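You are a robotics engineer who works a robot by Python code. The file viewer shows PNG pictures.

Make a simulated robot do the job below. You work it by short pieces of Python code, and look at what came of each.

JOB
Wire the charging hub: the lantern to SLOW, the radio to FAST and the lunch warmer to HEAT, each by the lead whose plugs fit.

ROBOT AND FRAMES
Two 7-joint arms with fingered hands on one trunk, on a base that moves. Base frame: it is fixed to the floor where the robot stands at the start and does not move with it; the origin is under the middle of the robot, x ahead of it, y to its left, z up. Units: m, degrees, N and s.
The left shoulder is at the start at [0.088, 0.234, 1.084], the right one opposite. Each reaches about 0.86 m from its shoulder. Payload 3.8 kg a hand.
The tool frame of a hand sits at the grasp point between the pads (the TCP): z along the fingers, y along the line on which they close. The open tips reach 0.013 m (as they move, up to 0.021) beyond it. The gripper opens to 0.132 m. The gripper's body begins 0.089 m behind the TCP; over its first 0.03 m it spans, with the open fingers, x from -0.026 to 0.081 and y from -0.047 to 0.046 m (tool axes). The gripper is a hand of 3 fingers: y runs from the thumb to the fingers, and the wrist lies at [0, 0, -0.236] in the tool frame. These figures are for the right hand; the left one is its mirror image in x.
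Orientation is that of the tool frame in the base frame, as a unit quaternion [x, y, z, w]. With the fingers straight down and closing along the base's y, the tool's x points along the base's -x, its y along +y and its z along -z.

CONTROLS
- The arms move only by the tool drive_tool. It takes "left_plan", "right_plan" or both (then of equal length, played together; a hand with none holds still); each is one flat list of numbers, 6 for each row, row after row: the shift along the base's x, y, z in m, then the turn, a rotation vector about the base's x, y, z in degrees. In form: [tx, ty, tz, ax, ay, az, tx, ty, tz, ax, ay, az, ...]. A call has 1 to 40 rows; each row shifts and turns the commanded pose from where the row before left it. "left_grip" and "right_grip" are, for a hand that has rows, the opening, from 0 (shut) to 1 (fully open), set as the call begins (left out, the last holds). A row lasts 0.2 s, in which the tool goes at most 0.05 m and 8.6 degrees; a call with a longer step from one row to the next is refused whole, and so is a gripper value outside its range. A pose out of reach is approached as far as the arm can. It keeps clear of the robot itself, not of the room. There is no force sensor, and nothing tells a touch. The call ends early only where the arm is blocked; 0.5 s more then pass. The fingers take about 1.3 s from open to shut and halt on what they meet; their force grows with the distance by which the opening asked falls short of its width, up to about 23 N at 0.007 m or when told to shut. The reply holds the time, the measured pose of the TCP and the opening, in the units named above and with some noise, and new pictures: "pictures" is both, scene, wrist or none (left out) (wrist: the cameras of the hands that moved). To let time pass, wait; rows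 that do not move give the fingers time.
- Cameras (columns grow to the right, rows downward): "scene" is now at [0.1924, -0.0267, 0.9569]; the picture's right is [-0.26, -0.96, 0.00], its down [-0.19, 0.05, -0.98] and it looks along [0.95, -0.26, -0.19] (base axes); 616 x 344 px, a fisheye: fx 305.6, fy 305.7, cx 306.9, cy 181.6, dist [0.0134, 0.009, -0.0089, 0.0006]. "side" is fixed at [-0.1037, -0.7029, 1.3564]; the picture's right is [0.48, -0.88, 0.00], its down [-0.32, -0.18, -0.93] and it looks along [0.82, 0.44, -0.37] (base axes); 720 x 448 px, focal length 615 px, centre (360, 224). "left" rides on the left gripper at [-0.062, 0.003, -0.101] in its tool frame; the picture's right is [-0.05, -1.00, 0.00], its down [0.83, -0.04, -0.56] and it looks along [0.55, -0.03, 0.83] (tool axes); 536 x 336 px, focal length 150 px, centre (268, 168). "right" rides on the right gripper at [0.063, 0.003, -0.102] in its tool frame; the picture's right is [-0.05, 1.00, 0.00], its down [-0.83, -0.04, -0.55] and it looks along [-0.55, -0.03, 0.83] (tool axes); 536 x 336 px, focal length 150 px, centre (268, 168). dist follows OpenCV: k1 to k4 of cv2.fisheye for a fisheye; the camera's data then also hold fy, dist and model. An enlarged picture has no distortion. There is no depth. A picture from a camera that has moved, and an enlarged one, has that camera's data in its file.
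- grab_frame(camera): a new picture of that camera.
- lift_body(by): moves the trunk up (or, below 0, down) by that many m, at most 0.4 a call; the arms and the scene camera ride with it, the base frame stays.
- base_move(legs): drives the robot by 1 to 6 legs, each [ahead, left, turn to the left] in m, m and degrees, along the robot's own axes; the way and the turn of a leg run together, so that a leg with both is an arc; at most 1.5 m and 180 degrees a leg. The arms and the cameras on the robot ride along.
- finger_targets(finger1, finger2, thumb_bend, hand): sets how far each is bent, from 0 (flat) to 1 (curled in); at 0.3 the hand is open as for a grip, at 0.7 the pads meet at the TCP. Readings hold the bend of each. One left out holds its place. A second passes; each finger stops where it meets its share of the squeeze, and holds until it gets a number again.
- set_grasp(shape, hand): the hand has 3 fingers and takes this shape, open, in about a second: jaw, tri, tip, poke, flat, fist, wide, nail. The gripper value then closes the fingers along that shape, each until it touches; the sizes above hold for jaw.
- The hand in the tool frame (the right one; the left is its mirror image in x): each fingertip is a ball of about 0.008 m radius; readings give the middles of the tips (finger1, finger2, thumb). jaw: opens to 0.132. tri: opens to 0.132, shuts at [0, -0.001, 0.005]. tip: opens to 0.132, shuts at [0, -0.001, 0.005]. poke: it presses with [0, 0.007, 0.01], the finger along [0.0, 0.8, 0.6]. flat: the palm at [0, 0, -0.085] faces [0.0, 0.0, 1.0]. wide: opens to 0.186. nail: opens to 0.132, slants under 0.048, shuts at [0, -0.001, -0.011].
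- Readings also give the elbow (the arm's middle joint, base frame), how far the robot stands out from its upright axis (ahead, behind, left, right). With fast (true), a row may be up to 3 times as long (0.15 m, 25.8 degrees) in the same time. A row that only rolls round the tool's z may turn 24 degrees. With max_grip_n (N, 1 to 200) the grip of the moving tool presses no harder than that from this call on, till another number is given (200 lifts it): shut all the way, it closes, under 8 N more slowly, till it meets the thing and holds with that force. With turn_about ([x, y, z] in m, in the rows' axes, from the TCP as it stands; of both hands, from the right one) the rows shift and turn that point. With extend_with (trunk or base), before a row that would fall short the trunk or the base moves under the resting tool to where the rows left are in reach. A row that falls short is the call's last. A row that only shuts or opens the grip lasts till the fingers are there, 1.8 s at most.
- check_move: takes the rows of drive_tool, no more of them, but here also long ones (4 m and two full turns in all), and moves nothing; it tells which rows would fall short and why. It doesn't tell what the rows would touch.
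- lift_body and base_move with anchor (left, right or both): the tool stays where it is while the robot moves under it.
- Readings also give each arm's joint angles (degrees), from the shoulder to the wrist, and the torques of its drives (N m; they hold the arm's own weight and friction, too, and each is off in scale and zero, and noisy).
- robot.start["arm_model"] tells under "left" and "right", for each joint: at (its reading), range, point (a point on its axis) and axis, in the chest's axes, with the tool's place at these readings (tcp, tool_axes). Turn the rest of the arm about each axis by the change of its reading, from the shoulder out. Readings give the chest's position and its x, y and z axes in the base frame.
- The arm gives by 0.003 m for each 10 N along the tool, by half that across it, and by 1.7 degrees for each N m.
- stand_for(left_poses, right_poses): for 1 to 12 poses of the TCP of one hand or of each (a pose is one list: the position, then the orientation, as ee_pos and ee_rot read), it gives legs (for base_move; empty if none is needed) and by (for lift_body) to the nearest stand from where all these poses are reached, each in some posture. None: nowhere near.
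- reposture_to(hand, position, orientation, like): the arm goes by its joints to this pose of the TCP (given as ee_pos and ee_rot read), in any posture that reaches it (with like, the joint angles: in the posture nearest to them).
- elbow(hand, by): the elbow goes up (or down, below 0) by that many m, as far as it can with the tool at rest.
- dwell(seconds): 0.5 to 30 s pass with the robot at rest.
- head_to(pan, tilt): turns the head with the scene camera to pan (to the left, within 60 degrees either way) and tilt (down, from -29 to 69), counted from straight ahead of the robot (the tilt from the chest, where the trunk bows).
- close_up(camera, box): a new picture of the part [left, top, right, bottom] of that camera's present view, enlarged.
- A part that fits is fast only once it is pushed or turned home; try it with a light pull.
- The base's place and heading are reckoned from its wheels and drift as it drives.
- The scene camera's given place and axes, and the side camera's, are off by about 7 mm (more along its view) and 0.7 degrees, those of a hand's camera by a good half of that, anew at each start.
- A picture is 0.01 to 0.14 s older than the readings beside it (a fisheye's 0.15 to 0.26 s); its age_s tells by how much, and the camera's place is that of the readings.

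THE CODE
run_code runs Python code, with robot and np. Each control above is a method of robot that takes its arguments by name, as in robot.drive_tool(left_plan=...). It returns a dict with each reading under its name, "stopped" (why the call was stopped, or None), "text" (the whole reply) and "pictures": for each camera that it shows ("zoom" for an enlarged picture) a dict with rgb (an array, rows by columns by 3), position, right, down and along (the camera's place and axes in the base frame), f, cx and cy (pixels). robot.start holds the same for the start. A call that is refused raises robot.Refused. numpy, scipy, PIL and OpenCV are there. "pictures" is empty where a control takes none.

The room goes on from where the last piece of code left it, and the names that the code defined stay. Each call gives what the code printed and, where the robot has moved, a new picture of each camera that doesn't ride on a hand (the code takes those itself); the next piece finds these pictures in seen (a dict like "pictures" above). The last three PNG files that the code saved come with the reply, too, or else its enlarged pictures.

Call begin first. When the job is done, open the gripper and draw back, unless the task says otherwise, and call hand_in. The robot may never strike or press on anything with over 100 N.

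Request:
begin()

```text
The code runs in /workdir/runs/start0.
time: 0.0
left_ee_pos: [0.4366, 0.053, 0.9862]
left_ee_rot: [0.0, 1.0, -0.001, 0.0]
left_opening: 0.132
left_shape: jaw
left_bend: [0.3, 0.3, 0.3]
left_fingertips: [[-0.0119, 0.0745, 0.0056], [0.0127, 0.0744, 0.0047], [-0.0004, -0.075, 0.0041]]
left_joint angles: [123.0, 52.3, -65.4, 107.2, -73.0, 99.9, -5.0]
left_joint torques: [15.46, 1.96, 4.72, -1.68, 0.07, -0.13, -0.06]
left_elbow: [0.3797, 0.3417, 1.1643]
right_ee_pos: [0.3095, -0.2028, 1.1205]
right_ee_rot: [0.001, 1.0, 0.001, 0.001]
right_opening: 0.1317
right_shape: jaw
right_bend: [0.3, 0.3, 0.3]
right_fingertips: [[0.0122, 0.0741, 0.005], [-0.0117, 0.0735, 0.005], [0.0006, -0.0745, 0.0035]]
right_joint angles: [26.0, 140.8, 40.5, 115.2, -31.3, 92.4, 143.8]
right_joint torques: [5.58, 5.12, 2.82, -4.68, 0.08, 0.02, 0.07]
right_elbow: [0.1228, -0.4358, 1.3181]
trunk travel left (down, up): [-0.375, 0.107]
robot x, y, heading: [-0.0031, 0.0011, -0.1]
stands out: [0.523, 0.28, 0.403, 0.51]
chest position: [0.0408, 0.0001, 1.0732]
chest axes: [[0.8929, 0.0, -0.4503], [0.0, 1.0, 0.0], [0.4503, 0.0, 0.8929]]
head pan, tilt: [-15.4, 11.1]
at 0 s; pictures: scene, side
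```

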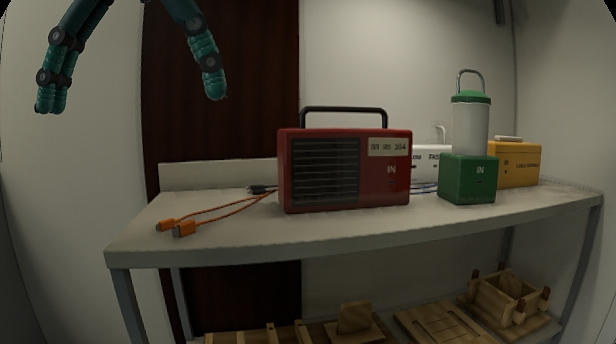

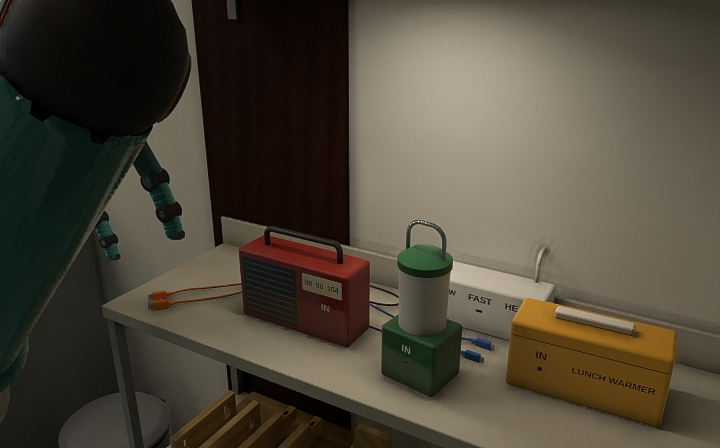

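```python
import json
print(robot.start.keys())
print(robot.start['arm_model'])
from PIL import Image
def save(p,name,scale=1):
    im=Image.fromarray(p['rgb'])
    if scale!=1: im=im.resize((int(im.width*scale),int(im.height*scale)),Image.LANCZOS)
    im.save(name)
for c in ['left','right']:
    r=robot.grab_frame(camera=c)
    p=r['pictures'][c]
    print({k:v for k,v in p.items() if k!='rgb'})
    save(p,c+'.png',2)
r=robot.close_up(camera='side',box=[130,200,430,387])
print(r['text'])
save(r['pictures']['zoom'],'z.png')
print({k:v for k,v in r['pictures']['zoom'].items() if k!='rgb'})
```

```text
dict_keys(['stopped', 'text', 'time', 'left_ee_pos', 'left_ee_rot', 'left_opening', 'left_shape', 'left_bend', 'left_fingertips', 'left_joint angles', 'left_joint torques', 'left_elbow', 'right_ee_pos', 'right_ee_rot', 'right_opening', 'right_shape', 'right_bend', 'right_fingertips', 'right_joint angles', 'right_joint torques', 'right_elbow', 'trunk travel left (down, up)', 'robot x, y, heading', 'stands out', 'chest position', 'chest axes', 'head pan, tilt', 'pictures', 'arm_model'])
{'left': {'at': [123.04, 52.33, -65.41, 107.2, -73.05, 99.9, -5.01], 'range': [[-66.0, 170.0], [-23.0, 147.0], [-147.0, 147.0], [2.0, 144.0], [-164.0, 164.0], [-115.0, 115.0], [-172.0, 172.0]], 'point': [[0.02, 0.1739, 0.0], [0.0371, 0.2336, 0.0301], [0.1034, 0.274, 0.0878], [0.2644, 0.3418, 0.2337], [0.2856, 0.2524, 0.2723], [0.2855, 0.0538, 0.3112], [0.3103, 0.0538, 0.2621]], 'axis': [[0.0, -0.9553, -0.2955], [-0.5453, -0.2477, 0.8008], [-0.6855, -0.4181, -0.5961], [0.6966, -0.1383, -0.704], [0.0002, 0.9813, -0.1926], [0.8894, 0.0878, 0.4486], [-0.4503, 0.0001, 0.8929]], 'slides': [False, False, False, False, False, False, False], 'tcp': [0.392, 0.0538, 0.1002], 'tool_axes': [[-0.8929, -0.0005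, -0.4503], [-0.0004, 1.0, -0.0003], [0.4503, -0.0001, -0.8929]]}, 'right': {'at': [26.01, 140.84, 40.5, 115.18, -31.31, 92.43, 143.85], 'range': [[-66.0, 170.0], [-23.0, 147.0], [-147.0, 147.0], [2.0, 144.0], [-164.0, 164.0], [-115.0, 115.0], [-172.0, 172.0]], 'point': [[0.02, -0.1739, 0.0], [0.0289, -0.2423, 0.002], [0.0054, -0.305, 0.0718], [-0.0362, -0.4339, 0.2547], [0.0112, -0.3671, 0.3116], [0.1139, -0.204, 0.3733], [0.1387, -0.2039, 0.3242]], 'axis': [[0.0, -0.9553, 0.2955], [-0.8987, -0.1296, -0.419], [-0.243, -0.648, 0.7218], [-0.8612, 0.4866, 0.1468], [0.5074, 0.806, 0.3049], [-0.7202, 0.5909, -0.3636], [0.4513, 0.001, -0.8924]], 'slides': [False, False, False, False, False, False, False], 'tcp': [0.2206, -0.2038, 0.1624], 'tool_axes': [[-0.8924, 0.0012, -0.4513], [0.0006, 1.0, 0.0014], [0.4513, 0.001, -0.8924]]}}
{'position': array([0.498 , 0.0571, 1.0878]), 'right': array([ 5.280e-02, -9.986e-01, -8.000e-04]), 'down': array([-0.8298, -0.0444,  0.5564]), 'along': array([-0.5556, -0.0287, -0.8309]), 'f': 150.5, 'cx': 268.0, 'cy': 168.0, 'age_s': 0.113}
{'position': array([ 0.2474, -0.2015,  1.2214]), 'right': array([0.051 , 0.9987, 0.0012]), 'down': array([ 0.8309, -0.0431,  0.5548]), 'along': array([ 0.554 , -0.0273, -0.832 ]), 'f': 150.5, 'cx': 268.0, 'cy': 168.0, 'age_s': 0.12}
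2.40 times; it has an f, cx and cy of its own
{'position': array([-0.1037, -0.7029,  1.3564]), 'right': array([ 0.4769, -0.879 ,  0.    ]), 'down': array([-0.3247, -0.1761, -0.9293]), 'along': array([ 0.8168,  0.4431, -0.3694]), 'f': 1474.4, 'cx': 551.7, 'cy': 57.5, 'age_s': 0.108}
at 0 s; pictures: left.png, right.png, z.png
```

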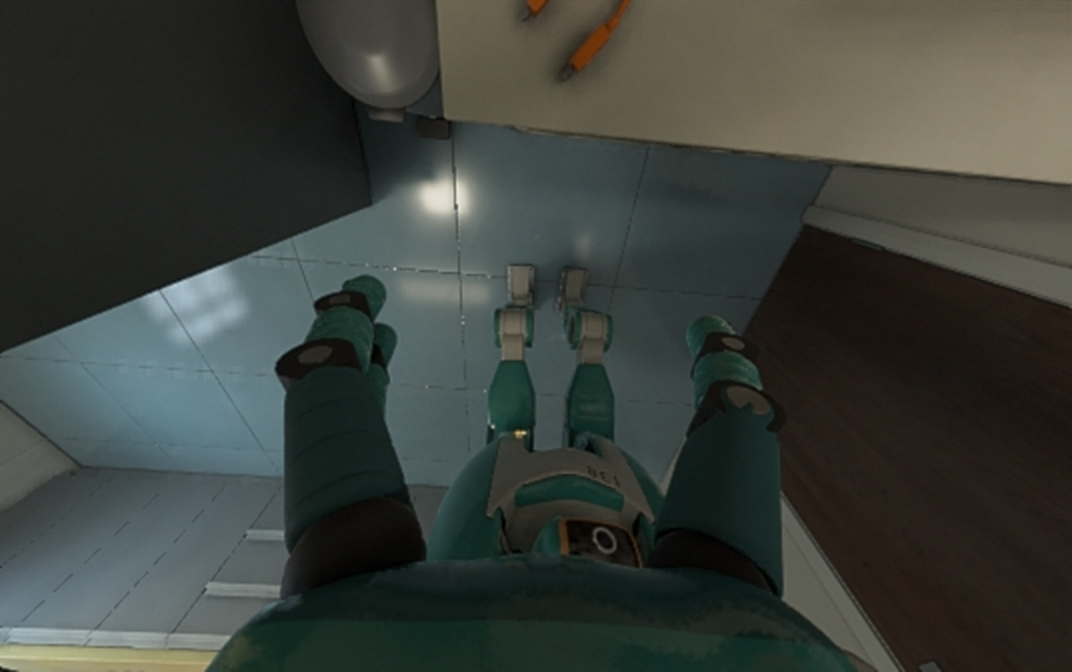

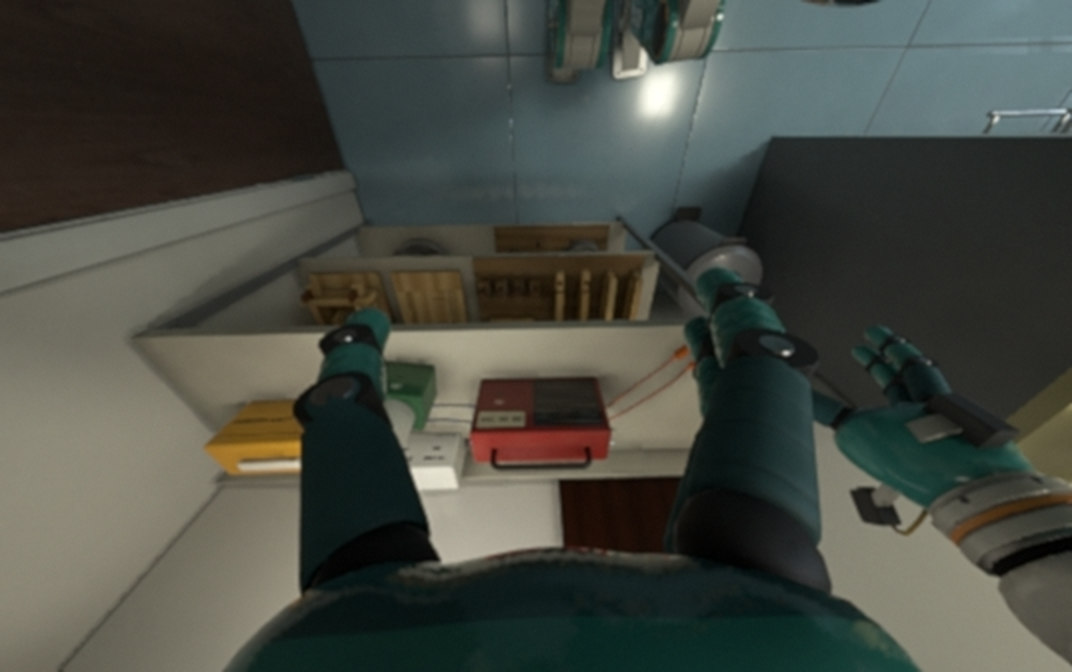

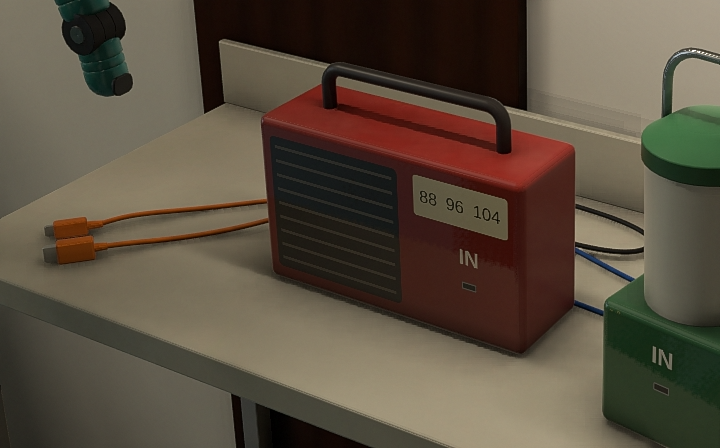

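```python
def zoom(cam,box,name=None,scale=1):
    r=robot.close_up(camera=cam,box=[int(b) for b in box])
    p=r['pictures']['zoom']
    if name: save(p,name,scale)
    return p
z1=zoom('side',[430,270,550,345],'z1.png')
z2=zoom('side',[440,320,560,395],'z2.png')
z3=zoom('side',[300,290,420,365],'z3.png')
```

```text
at 0 s; pictures: z1.png, z2.png, z3.png
```

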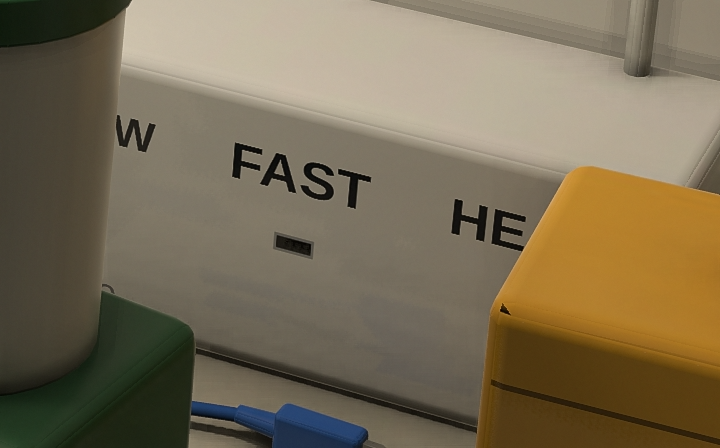

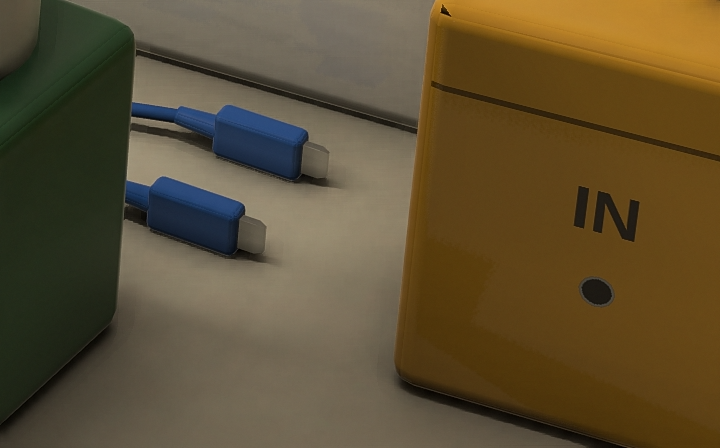

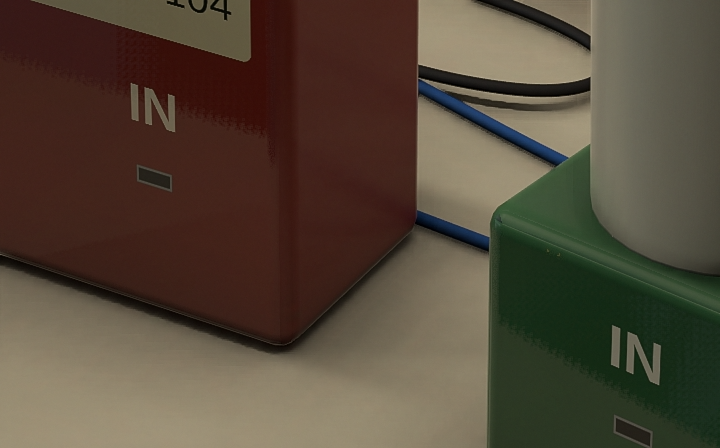

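```python
s1=zoom('scene',[360,140,460,200],'z1.png')
s2=zoom('scene',[450,145,550,205],'z2.png')
s3=zoom('scene',[150,175,280,245],'z3.png')
print({k:v for k,v in s1.items() if k!='rgb'})
print({k:v for k,v in robot.start['pictures']['scene'].items() if k!='rgb'})
```

```text
{'position': array([ 0.1924, -0.0267,  0.9569]), 'right': array([-0.2648, -0.9643,  0.    ]), 'down': array([-0.1851,  0.0508, -0.9814]), 'along': array([ 0.9464, -0.2598, -0.1919]), 'f': 1651.2, 'cx': -290.1, 'cy': 376.8, 'age_s': 0.186}
{'position': array([ 0.1924, -0.0267,  0.9569]), 'right': array([-0.2648, -0.9643,  0.    ]), 'down': array([-0.1851,  0.0508, -0.9814]), 'along': array([ 0.9464, -0.2598, -0.1919]), 'f': 305.6, 'cx': 306.9, 'cy': 181.6, 'fy': 305.7, 'dist': array([ 0.0134,  0.009 , -0.0089,  0.0006]), 'model': 'fisheye', 'age_s': 0.186}
at 0 s; pictures: z1.png, z2.png, z3.png
```

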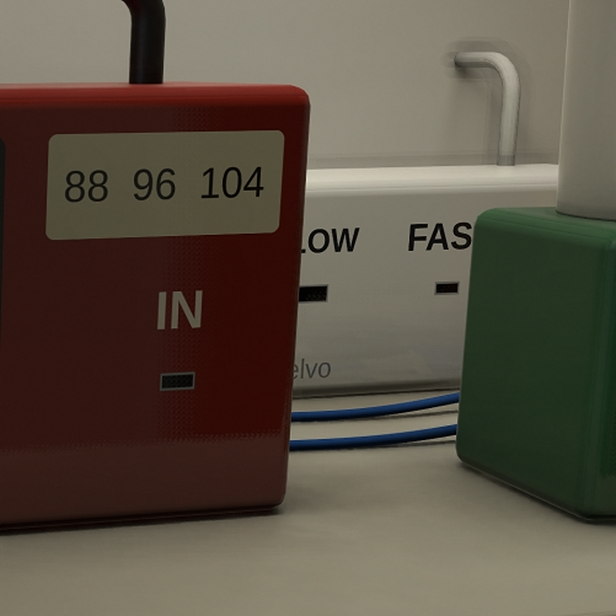

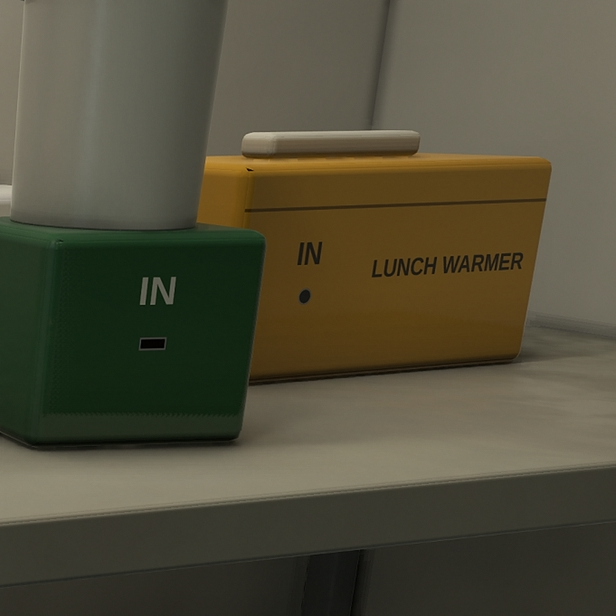

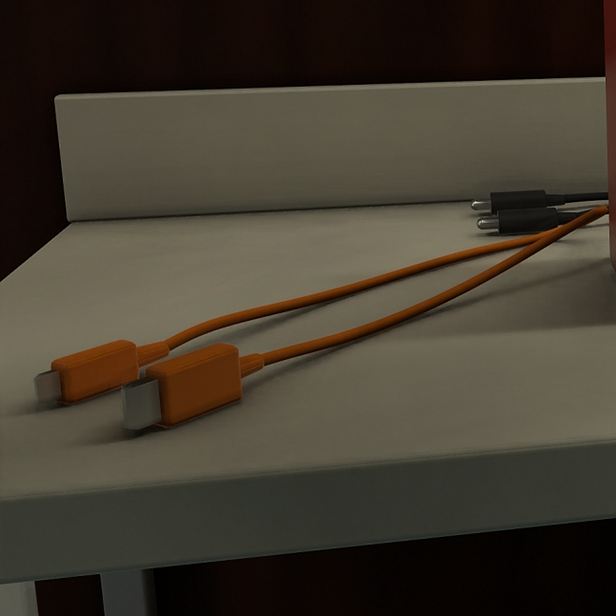

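```python
import cv2
from scipy.spatial.transform import Rotation as Rot
np.set_printoptions(precision=4,suppress=True,linewidth=160)
def ray(p,u,v):
    if p.get('model')=='fisheye':
        K=np.array([[p['f'],0,p['cx']],[0,p['fy'],p['cy']],[0,0,1.]])
        x,y=cv2.fisheye.undistortPoints(np.array([[[u,v]]],float),K,np.array(p['dist'],float))[0,0]
    else:
        x=(u-p['cx'])/p['f']; y=(v-p['cy'])/p['f']
    d=np.array(p['right'])*x+np.array(p['down'])*y+np.array(p['along'])
    return np.array(p['position'],float),d/np.linalg.norm(d)
def proj(p,X):
    X=np.atleast_2d(np.array(X,float))-np.array(p['position'])
    c=np.stack([X@np.array(p['right']),X@np.array(p['down']),X@np.array(p['along'])],1)
    if p.get('model')=='fisheye':
        K=np.array([[p['f'],0,p['cx']],[0,p['fy'],p['cy']],[0,0,1.]])
        return cv2.fisheye.projectPoints(c[None],np.zeros(3),np.zeros(3),K,np.array(p['dist'],float))[0][0].squeeze()
    return np.stack([p['cx']+p['f']*c[:,0]/c[:,2],p['cy']+p['f']*c[:,1]/c[:,2]],1).squeeze()
def tri(*obs):
    A=np.zeros((3,3));b=np.zeros(3);rs=[]
    for p,u,v in obs:
        o,d=ray(p,u,v);M=np.eye(3)-np.outer(d,d);A+=M;b+=M@o;rs.append((o,M))
    X=np.linalg.solve(A,b)
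    return X,np.array([np.linalg.norm(M@(X-o)) for o,M in rs])
def onz(p,u,v,z):
    o,d=ray(p,u,v);return o+d*(z-o[2])/d[2]
def onplane(p,u,v,P,n):
    o,d=ray(p,u,v);n=np.array(n,float);return o+d*((np.array(P)-o)@n)/(d@n)
S0=robot.start['pictures']['scene'];D0=robot.start['pictures']['side']
print('table FL',tri((S0,104,251),(D0,103,306)))
print('radio IN',tri((s1,177,381),(z3,154,178)))
print('lantern IN',tri((s2,152,344),(z3,632,431)))
print('warmer IN',tri((s2,304,296),(z2,597,291)))
print('FAST',tri((s1,446,288),(z1,293,245)))
print('radio FR bottom',tri((s1,283,511),(z3,287,345)))
print('warmer FR bottom',tri((s2,518,360),(D0,662,426)))
```

```text
table FL (array([0.4956, 0.1169, 0.8364]), array([0.0052, 0.0052]))
radio IN (array([ 0.5892, -0.2675,  0.8713]), array([0.0031, 0.0031]))
lantern IN (array([ 0.5478, -0.42  ,  0.8705]), array([0.0022, 0.0022]))
warmer IN (array([ 0.6186, -0.5842,  0.8711]), array([0.0022, 0.0022]))
FAST (array([ 0.7254, -0.4648,  0.8715]), array([0.0034, 0.0034]))
radio FR bottom (array([ 0.591 , -0.3049,  0.8314]), array([0.0035, 0.0035]))
warmer FR bottom (array([ 0.6245, -0.7392,  0.8321]), array([0.0035, 0.0035]))
at 0 s; pictures: none, as the robot has not moved
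```

```python
ST={'r':robot.start}
def upd(r):
    if 'left_ee_pos' in r: ST['r']=r
    if r.get('stopped'): print('STOPPED:',r['stopped'])
    return r
def pose(h):
    r=ST['r'];return np.array(r[h+'_ee_pos'],float),Rot.from_quat(r[h+'_ee_rot'])
def rows_between(p0,R0,p1,R1,step=0.03,astep=6,nmin=1):
    dp=np.array(p1)-p0; rv=(R1*R0.inv()).as_rotvec(degrees=True)
    n=int(max(nmin,np.ceil(np.linalg.norm(dp)/step),np.ceil(np.linalg.norm(rv)/astep)))
    return [list(dp/n)+list(rv/n)]*n
def flat(rows): return [float(x) for r in rows for x in r]
def drive(h,rows,**kw):
    r=None
    for i in range(0,len(rows),40):
        r=upd(robot.drive_tool(**{h+'_plan':flat(rows[i:i+40])},**kw))
        if r.get('stopped'): break
    return r
def goto(h,p=None,R=None,step=0.03,astep=6,grip=None,nmin=1,verbose=True,**kw):
    p0,R0=pose(h)
    p=p0 if p is None else np.array(p,float); R=R0 if R is None else R
    if grip is not None: kw[h+'_grip']=float(grip)
    r=drive(h,rows_between(p0,R0,p,R,step,astep,nmin),**kw)
    p1,R1=pose(h)
    if verbose: print(h,'at',p1,'err mm',(p1-p)*1000,'ang',np.round((R1*R.inv()).as_rotvec(degrees=True),1),'open',r[h+'_opening'])
    return r
def check(h,wps):
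    p0,R0=pose(h);rows=[]
    for p,R in wps:
        rows.append(list(np.array(p)-p0)+list((R*R0.inv()).as_rotvec(degrees=True)));p0,R0=np.array(p),R
    r=robot.check_move(**{h+'_plan':flat(rows)});return r['text']
RD=Rot.from_quat([0,1,0,0])
def Rx(a):return Rot.from_euler('x',a,degrees=True)
def Ry(a):return Rot.from_euler('y',a,degrees=True)
def Rz(a):return Rot.from_euler('z',a,degrees=True)
print('lantern top',tri((S0,470,70),(D0,426,221)))
print('radio handle',tri((S0,345,108),(D0,304,236)))
print((Ry(20)*RD).as_matrix())
print(check('right',[([0.55,-0.25,1.14],Ry(10)*RD)]))
print(check('right',[([0.60,-0.25,1.14],RD)]))
for pan in [-60,55]:
    r=upd(robot.head_to(pan=pan,tilt=20)); save(r['pictures']['scene'],'h%d.png'%pan,1.5)
r=upd(robot.head_to(pan=-20,tilt=15))
```

```text
lantern top (array([ 0.5874, -0.4264,  1.0625]), array([0.0041, 0.0041]))
radio handle (array([ 0.631 , -0.2062,  0.9824]), array([0.003, 0.003]))
[[-0.9397  0.     -0.342 ]
 [ 0.      1.      0.    ]
 [ 0.342   0.     -0.9397]]
right hand would fall short: row 1 (row 1: joint 2, 6 at its end (1 is at the shoulder); short by 0.095 m and 4.0 degrees; another posture of the arm reaches the last pose; with extend_with the robot looks for a place from which the rows are in reach)
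right fingertips at the last pose, as now bent (base frame): [[0.539, -0.177, 1.137], [0.562, -0.177, 1.132], [0.551, -0.326, 1.136]]
right hand would fall short: row 1 (row 1: joint 2 at its end (1 is at the shoulder); short by 0.12 m and 0.0 degrees; another posture of the arm reaches the last pose; with extend_with the robot looks for a place from which the rows are in reach)
right fingertips at the last pose, as now bent (base frame): [[0.59, -0.177, 1.134], [0.614, -0.177, 1.134], [0.602, -0.326, 1.136]]
at 5 s; pictures: scene, side, h-60.png, h55.png
```

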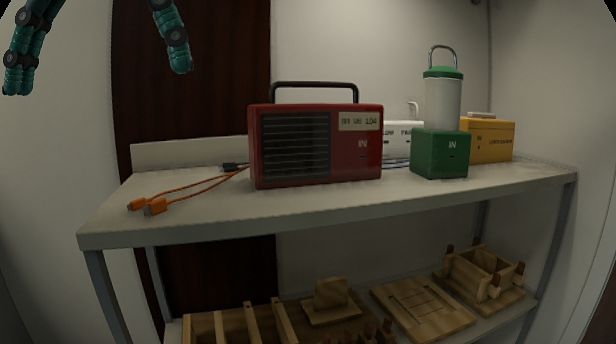

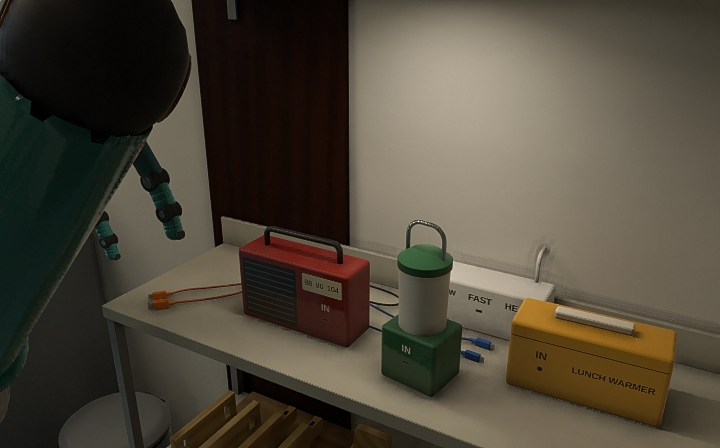

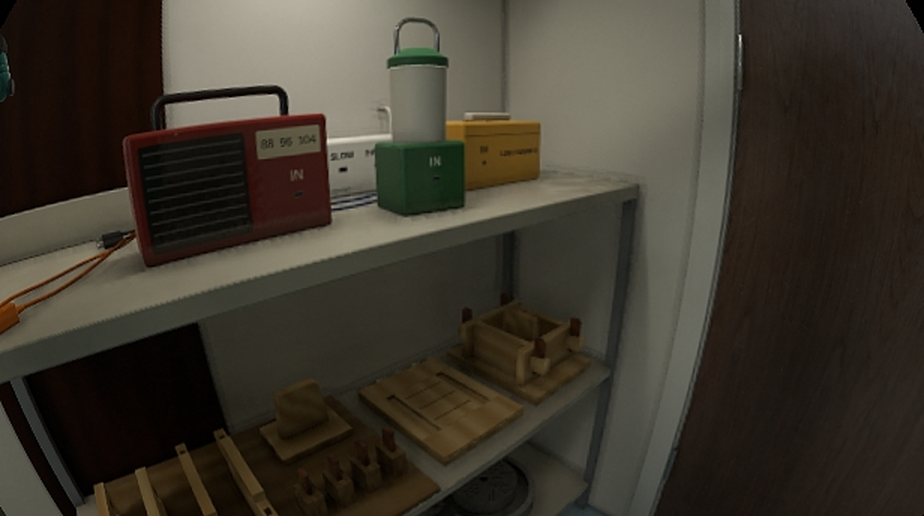

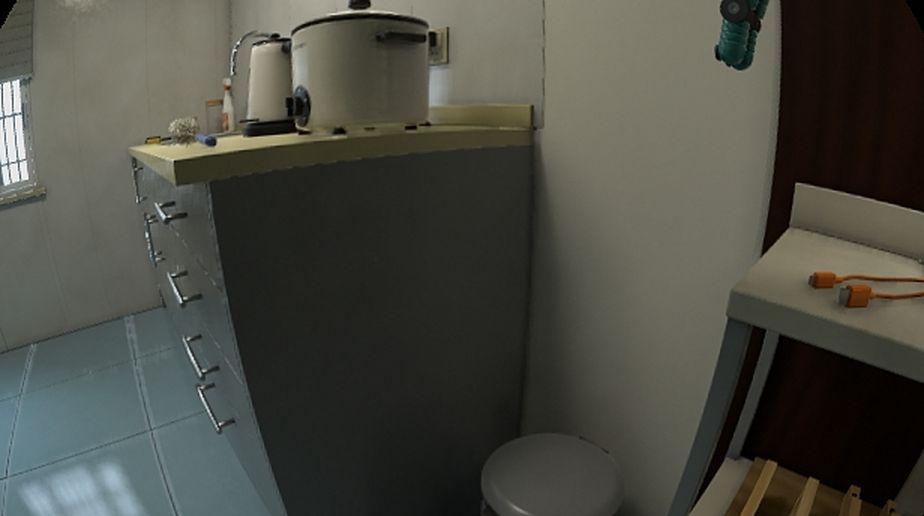

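```python
r=upd(robot.head_to(pan=-25,tilt=-29)); U1=r['pictures']['scene']; save(U1,'h1.png',1.5)
print({k:v for k,v in U1.items() if k!='rgb'})
r=upd(robot.head_to(pan=-60,tilt=-10)); U2=r['pictures']['scene']; save(U2,'h2.png',1.5)
r=upd(robot.head_to(pan=-20,tilt=15))
print(r['text'])
```

```text
{'position': array([ 0.1839, -0.0414,  0.9762]), 'right': array([-0.4216, -0.9068,  0.    ]), 'down': array([-0.0004,  0.0002, -1.    ]), 'along': array([ 0.9068, -0.4216, -0.0004]), 'f': 305.6, 'cx': 306.9, 'cy': 181.6, 'fy': 305.7, 'dist': array([ 0.0134,  0.009 , -0.0089,  0.0006]), 'model': 'fisheye', 'age_s': 0.176}
time: 8.9
left_ee_pos: [0.4366, 0.053, 0.9862]
left_ee_rot: [0.0, 1.0, -0.001, 0.0]
left_opening: 0.132
left_shape: jaw
left_bend: [0.3, 0.3, 0.3]
left_fingertips: [[-0.0119, 0.0745, 0.0056], [0.0127, 0.0744, 0.0047], [-0.0004, -0.075, 0.0041]]
left_joint angles: [123.0, 52.3, -65.4, 107.2, -73.0, 99.9, -5.0]
left_joint torques: [15.37, 2.32, 4.6, -1.75, 0.06, -0.06, -0.1]
left_elbow: [0.3797, 0.3417, 1.1643]
right_ee_pos: [0.3095, -0.2028, 1.1205]
right_ee_rot: [0.001, 1.0, 0.001, 0.001]
right_opening: 0.1317
right_shape: jaw
right_bend: [0.3, 0.3, 0.3]
right_fingertips: [[0.0122, 0.0741, 0.005], [-0.0117, 0.0735, 0.005], [0.0006, -0.0745, 0.0035]]
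right_joint angles: [26.0, 140.8, 40.5, 115.2, -31.3, 92.4, 143.8]
right_joint torques: [5.5, 5.13, 2.79, -4.68, 0.07, 0.03, 0.07]
right_elbow: [0.1228, -0.4358, 1.3181]
trunk travel left (down, up): [-0.375, 0.107]
robot x, y, heading: [-0.0031, 0.0011, -0.1]
stands out: [0.523, 0.28, 0.403, 0.51]
chest position: [0.0408, 0.0001, 1.0732]
chest axes: [[0.8929, 0.0, -0.4503], [0.0, 1.0, 0.0], [0.4503, 0.0, 0.8929]]
head pan, tilt: [-20.0, 14.9]
at 9 s; pictures: scene, side, h1.png, h2.png
```

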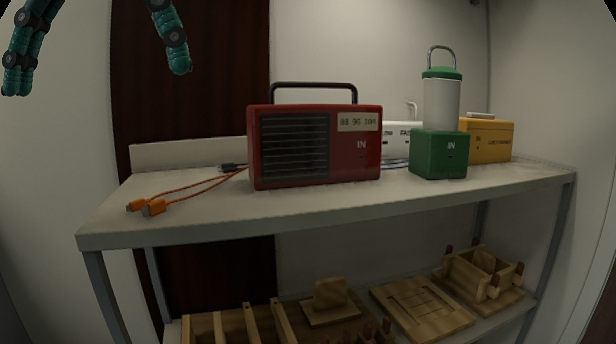

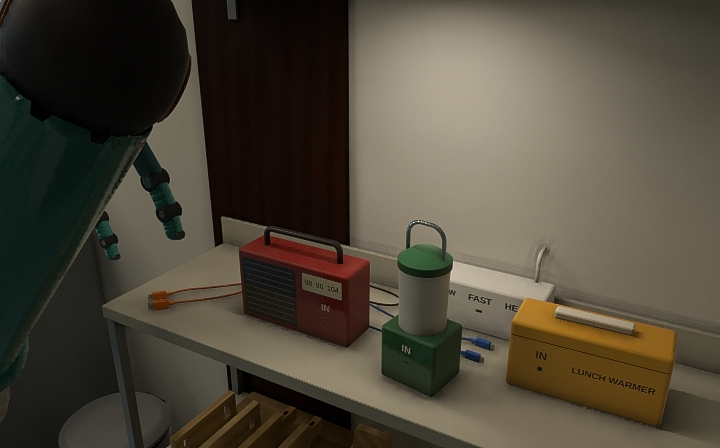

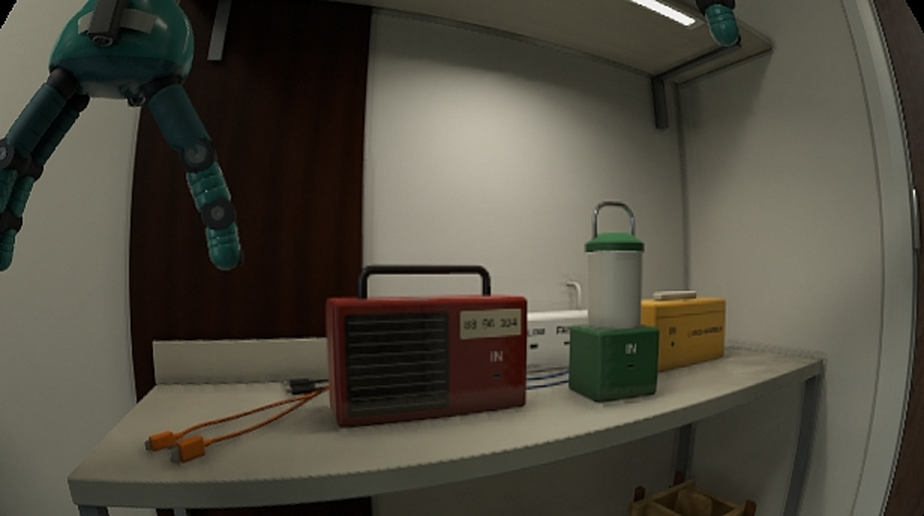

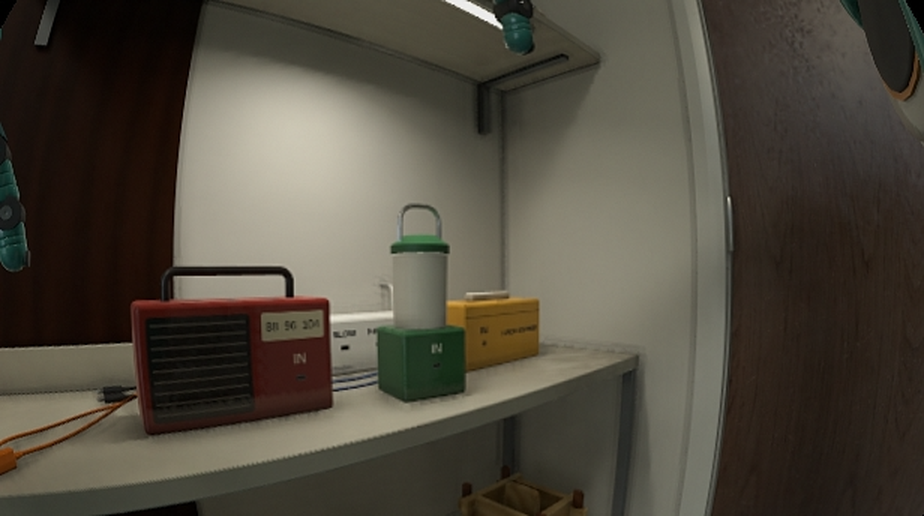

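```python
ZT=0.832
print('back left of table',onz(U1,156/1.5,385/1.5,ZT), onz(D0,221,244,ZT))
print('front right of table',onz(U2,638/1.5,355/1.5,ZT))
XW=0.82
print('shelf back',onplane(U2,210/1.5,3/1.5,[XW,0,0],[1,0,0]),onplane(U2,503/1.5,92/1.5,[XW,0,0],[1,0,0]))
print('bracket bottom',onplane(U2,484/1.5,134/1.5,[XW,0,0],[1,0,0]),onplane(U1,214/1.5,60/1.5,[XW,0,0],[1,0,0]),tri((U1,214/1.5,60/1.5),(D0,232,19)))
zs=onplane(U2,503/1.5,92/1.5,[XW,0,0],[1,0,0])[2]
print('shelf front right',onz(U2,600/1.5,62/1.5,zs))
AM=robot.start['arm_model']
def chest(r=None):
    r=r or ST['r'];return np.array(r['chest position']),np.array(r['chest axes']).T
def fk(h,q,ch=None):
    m=AM[h];c,C=ch or chest()
    Rm=np.eye(3);t=np.zeros(3);pts=[];axs=[]
    for i in range(7):
        a=np.array(m['axis'][i]);a=a/np.linalg.norm(a);p=np.array(m['point'][i])
        pts.append(c+C@(Rm@p+t));axs.append(C@Rm@a)
        Ri=Rot.from_rotvec(a*np.radians(q[i]-m['at'][i])).as_matrix()
        t=t+Rm@(p-Ri@p);Rm=Rm@Ri
    P=c+C@(Rm@np.array(m['tcp'])+t);R=C@Rm@np.array(m['tool_axes']).T
    return P,Rot.from_matrix(R),np.array(pts),np.array(axs)
for h in ['left','right']:
    P,R,pts,_=fk(h,ST['r'][h+'_joint angles']);print(P,R.as_quat());print(pts)
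```

```text
back left of table [0.7927 0.1049 0.832 ] [0.813  0.1316 0.832 ]
front right of table [ 0.4641 -0.8263  0.832 ]
shelf back [ 0.82   -0.2004  1.3863] [ 0.82   -0.8967  1.412 ]
bracket bottom [ 0.82   -0.8248  1.2867] [0.82   0.0458 1.2753] (array([0.8171, 0.0515, 1.2829]), array([0.0099, 0.0099]))
shelf front right [ 0.5517 -0.8876  1.412 ]
[0.4356 0.0538 0.9859] [-0.0001  1.     -0.0001 -0.0008]
[[0.0587 0.174  1.0642]
 [0.0875 0.2337 1.0834]
 [0.1727 0.2741 1.105 ]
 [0.3822 0.3418 1.1626]
 [0.4185 0.2524 1.1875]
 [0.4359 0.0538 1.2222]
 [0.4358 0.0538 1.1672]]
[ 0.3109 -0.2036  1.1187] [0.0001 1.     0.001  0.0004]
[[ 0.0587 -0.1738  1.0642]
 [ 0.0675 -0.2422  1.062 ]
 [ 0.078  -0.3049  1.1348]
 [ 0.1232 -0.434   1.3168]
 [ 0.1912 -0.3672  1.3462]
 [ 0.3106 -0.2041  1.3551]
 [ 0.3107 -0.2039  1.3001]]
at 9 s; pictures: none, as the robot has not moved
```

```python
print(check('left',[([0.60,0.03,1.0],Ry(-30)*RD),([0.68,-0.02,1.04],Ry(-30)*RD)]))
r=goto('left',[0.60,0.03,1.0],Ry(-30)*RD,pictures='wrist')
L1=r['pictures']['left'];save(L1,'a.png',2)
print({k:v for k,v in L1.items() if k!='rgb'}, r['left_joint angles'],r['left_elbow'])
uv=proj(L1,[0.55,0.05,0.84]);print(uv)
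Lz1=zoom('left',[uv[0]-60,uv[1]-40,uv[0]+60,uv[1]+40],'b.png',2)
```

```text
every row is in reach
left fingertips at the last pose, as now bent (base frame): [[0.692, 0.055, 1.043], [0.672, 0.055, 1.031], [0.682, -0.094, 1.038]]
left at [0.6007 0.0326 0.9997] err mm [ 0.7  2.6 -0.3] ang [-0.1  0.1  0.1] open 0.132
{'position': array([0.6034, 0.035 , 1.1192]), 'right': array([ 0.0462, -0.9986,  0.0271]), 'down': array([-0.9968, -0.0443,  0.0661]), 'along': array([-0.0649, -0.0302, -0.9974]), 'f': 150.5, 'cx': 268.0, 'cy': 168.0, 'age_s': 0.123} [124.6, 47.3, -71.6, 95.8, -105.0, 89.7, -14.0] [0.3911, 0.3126, 1.1648]
[254.6268 186.237 ]
at 11 s; pictures: scene, side, a.png, b.png
```

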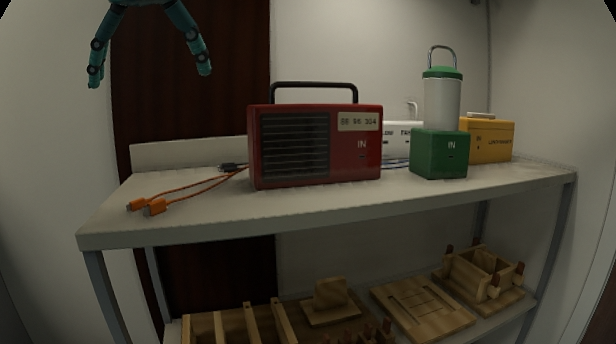

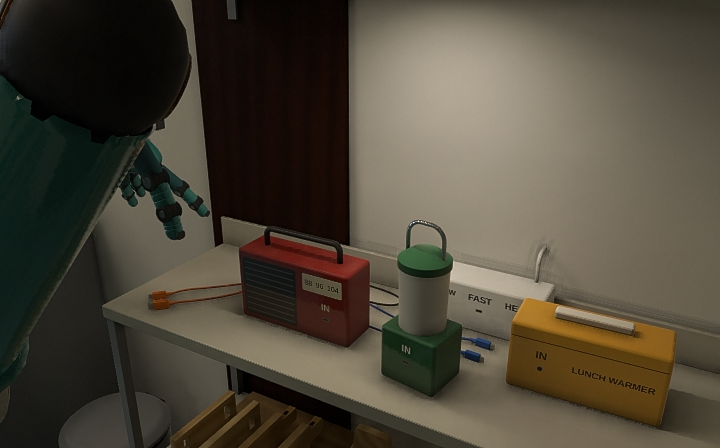

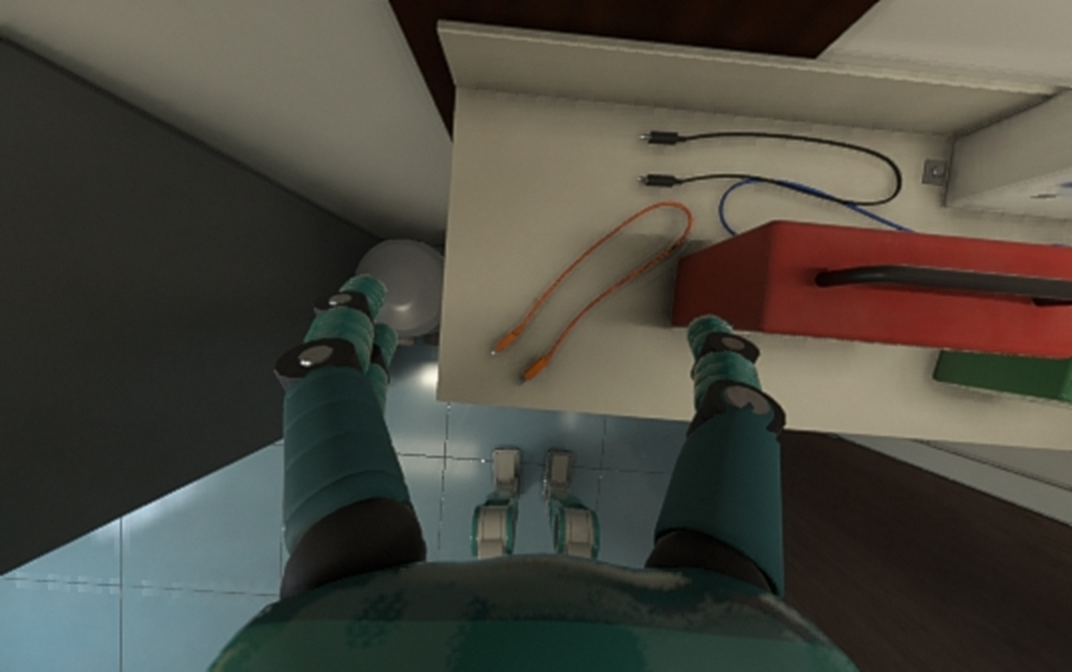

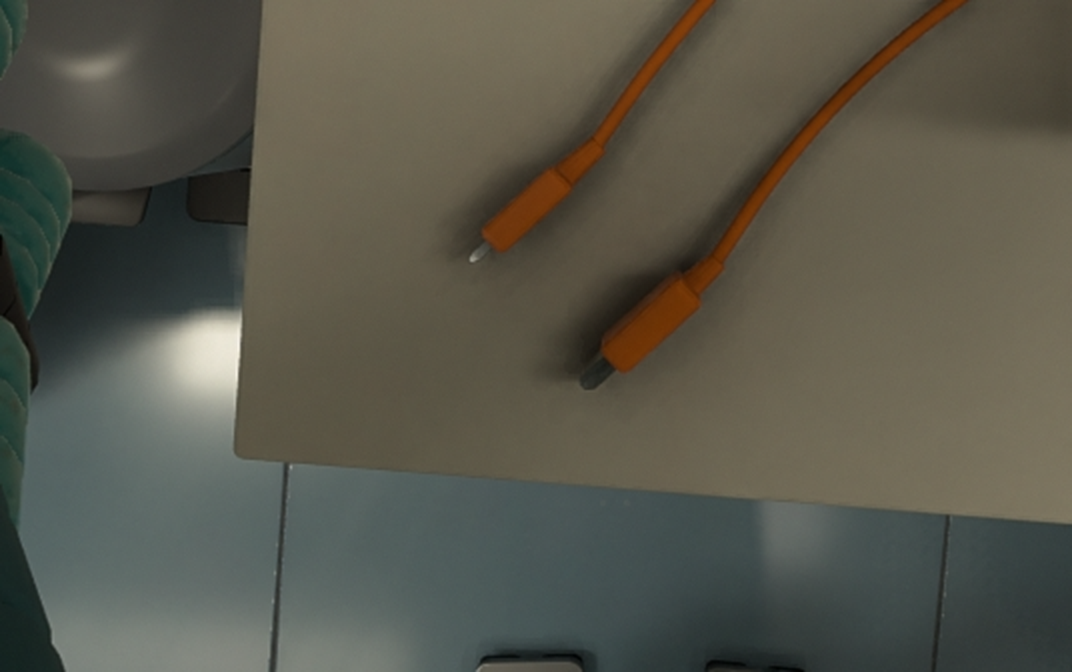

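```python
print(check('left',[([0.64,-0.02,1.06],Ry(-30)*RD),([0.69,-0.22,1.06],Ry(-30)*RD)]))
r=goto('left',[0.64,-0.02,1.06],Ry(-30)*RD)
r=goto('left',[0.69,-0.22,1.06],Ry(-30)*RD,pictures='wrist')
L2=r['pictures']['left'];save(L2,'a.png',2)
print({k:v for k,v in L2.items() if k!='rgb'}, r['left_joint angles'],r['left_elbow'],r['chest position'])
uv=proj(L2,[0.70,-0.4,0.85]);print(uv)
Lz2=zoom('left',[uv[0]-90,uv[1]-60,uv[0]+90,uv[1]+60],'b.png',2)
```

```text
left hand would fall short: row 2 (row 2: the arm is stretched; short by 0.082 m and 0.0 degrees; no clear posture reaches the last pose from here; it does with the base 0.0 m ahead and -0.2 to the left; it does with the tool turned by [-18.0, -21.0, -11.0] degrees about the base axes; with extend_with the robot looks for a place from which the rows are in reach)
left fingertips at the last pose, as now bent (base frame): [[0.702, -0.148, 1.063], [0.681, -0.148, 1.051], [0.691, -0.297, 1.058]]
left at [ 0.6379 -0.0207  1.0621] err mm [-2.1 -0.7  2.1] ang [-0.1  0.1 -0. ] open 0.132
left at [ 0.6691 -0.1418  1.0591] err mm [-20.9  78.2  -0.9] ang [ 0.3 -0.1  0.1] open 0.132
{'position': array([ 0.6721, -0.1403,  1.1776]), 'right': array([ 0.0461, -0.9987,  0.0188]), 'down': array([-0.9972, -0.045 ,  0.0606]), 'along': array([-0.0596, -0.0216, -0.998 ]), 'f': 150.5, 'cx': 268.0, 'cy': 168.0, 'age_s': 0.117} [142.5, -4.2, -74.2, 5.5, -100.1, 82.7, -49.6] [0.3216, 0.0245, 1.1788] [0.0396, 0.0013, 1.0765]
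[383.75   151.6315]
at 13 s; pictures: scene, side, a.png, b.png
```

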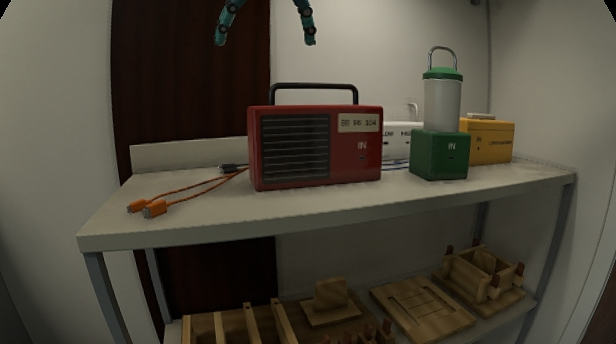

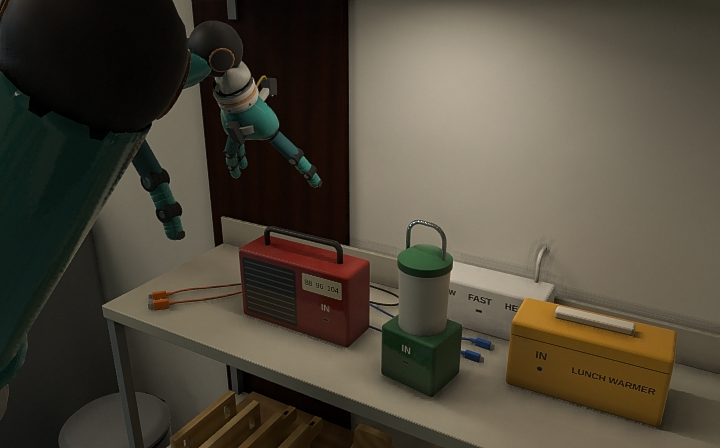

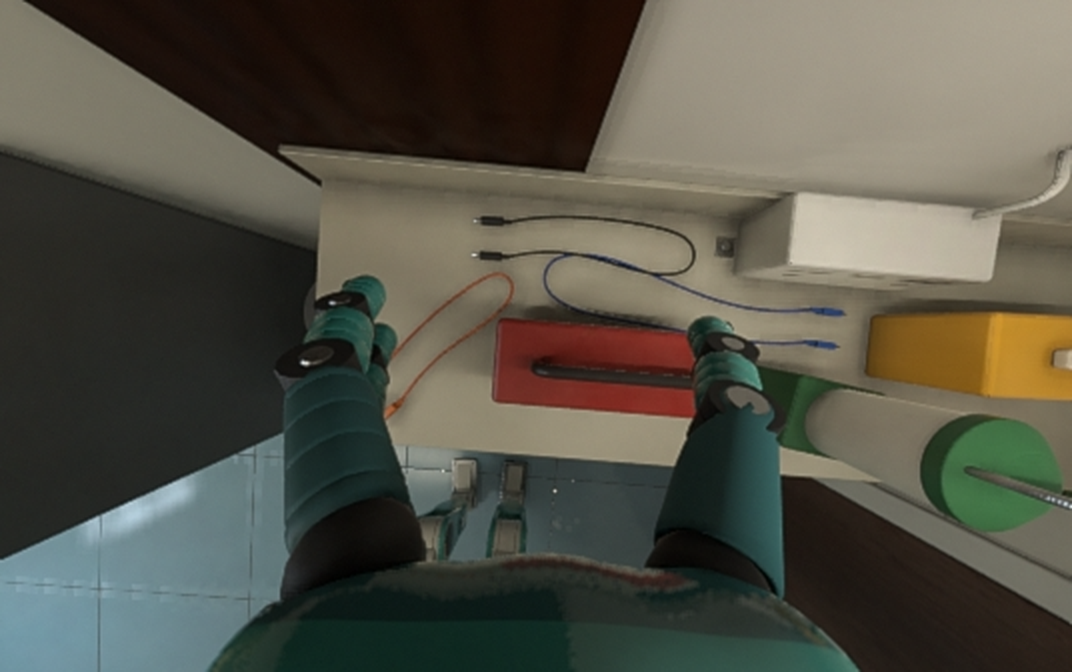

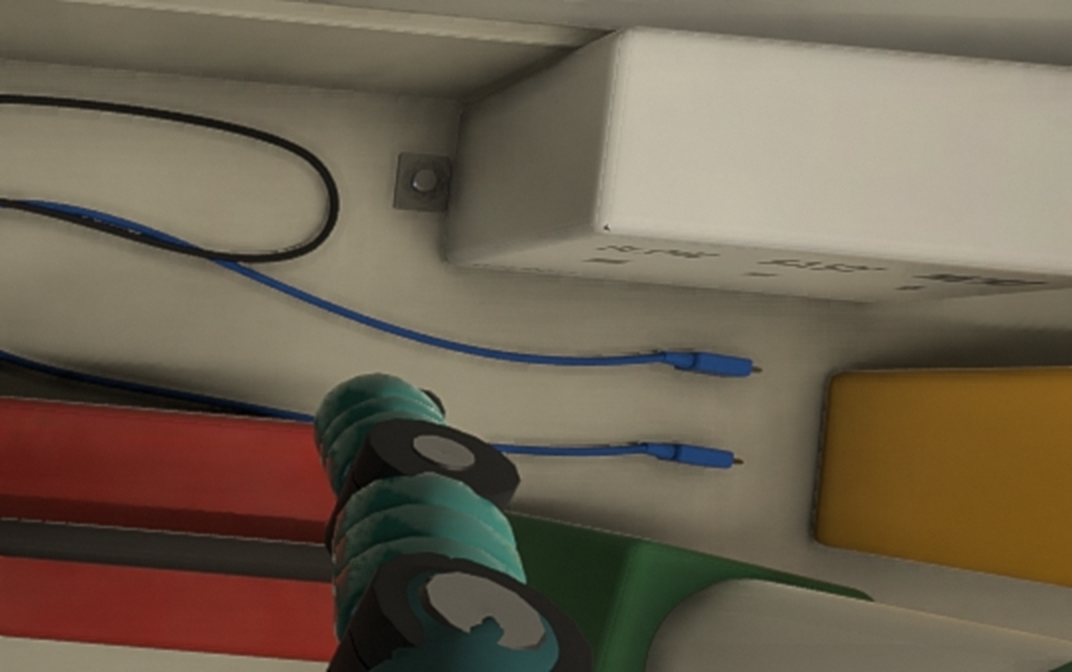

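```python
r=goto('left',[0.60,0.03,1.05],Ry(-30)*RD)
def ortho(p,xr,yr,z,res=0.001,grid=0.05,name=None):
    xs=np.arange(xr[1],xr[0],-res);ys=np.arange(yr[1],yr[0],-res)
    X,Y=np.meshgrid(xs,ys,indexing='ij')
    uv=proj(p,np.stack([X.ravel(),Y.ravel(),np.full(X.size,z)],1)).reshape(X.shape+(2,)).astype(np.float32)
    im=cv2.remap(np.ascontiguousarray(p['rgb']),uv[...,0],uv[...,1],cv2.INTER_CUBIC)
    if grid:
        ov=im.copy()
        for x in np.arange(np.ceil(xr[0]/grid)*grid,xr[1],grid):
            i=int(round((xr[1]-x)/res));cv2.line(ov,(0,i),(im.shape[1],i),(0,255,255),1);cv2.putText(im,'%.3f'%x,(0,i-2),0,0.4,(255,255,0),1)
        for y in np.arange(np.ceil(yr[0]/grid)*grid,yr[1],grid):
            j=int(round((yr[1]-y)/res));cv2.line(ov,(j,0),(j,im.shape[0]),(0,255,255),1);cv2.putText(im,'%.3f'%y,(j+2,12),0,0.4,(255,255,0),1)
        im=cv2.addWeighted(im,0.75,ov,0.25,0)
    if name: Image.fromarray(im).save(name)
    return im
ortho(L2,(0.45,0.85),(-0.8,0.15),ZT,0.0008,name='a.png')
ortho(L1,(0.45,0.85),(-0.5,0.15),ZT,0.0006,name='b.png')
print('blue1',tri((Lz2,761/2,370/2),(z2,328,165)))
print('blue2',tri((Lz2,743/2,461/2),(z2,266,238)))
print('SLOW',tri((Lz2,606/2,261/2),(s1,310,294)))
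print('FAST',tri((Lz2,760/2,274/2),(s1,446,288),(z1,293,245)))
print('HEAT',onz(Lz2,911/2,288/2,0.872))
print('hub corner',onz(Lz2,447/2,262/2,ZT),onz(Lz2,880/2,302/2,ZT))
print('warmer corners',onz(Lz2,826/2,375/2,ZT),onz(Lz2,812/2,543/2,ZT),onz(z2,398,380,ZT))
print('lantern corners',onz(D0,382,374,ZT),onz(D0,431,397,ZT),onz(D0,458,376,ZT))
print('radio corners',onz(D0,244,314,ZT),onz(D0,348,347,ZT),onz(D0,369,327,ZT))
```

```text
left at [ 0.6683 -0.1399  1.0598] err mm [  68.3 -169.9    9.8] ang [ 0.3 -0.1  0.1] open 0.132
blue1 (array([ 0.6931, -0.5022,  0.8385]), array([0.0003, 0.0003]))
blue2 (array([ 0.6553, -0.4985,  0.8383]), array([0.0001, 0.0001]))
SLOW (array([ 0.7283, -0.4084,  0.8677]), array([0.0004, 0.0004]))
FAST (array([ 0.7259, -0.4644,  0.871 ]), array([0.001 , 0.0033, 0.0035]))
HEAT [ 0.7234 -0.519   0.872 ]
hub corner [ 0.7313 -0.3724  0.832 ] [ 0.7238 -0.5561  0.832 ]
warmer corners [ 0.6925 -0.5367  0.832 ] [ 0.6216 -0.5388  0.832 ] [ 0.6231 -0.5411  0.832 ]
lantern corners [ 0.5604 -0.3784  0.832 ] [ 0.5453 -0.4599  0.832 ] [ 0.6077 -0.4756  0.832 ]
radio corners [ 0.6014 -0.0978  0.832 ] [ 0.5978 -0.3014  0.832 ] [ 0.6649 -0.3025  0.832 ]
at 14 s; pictures: scene, side, a.png, b.png
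```

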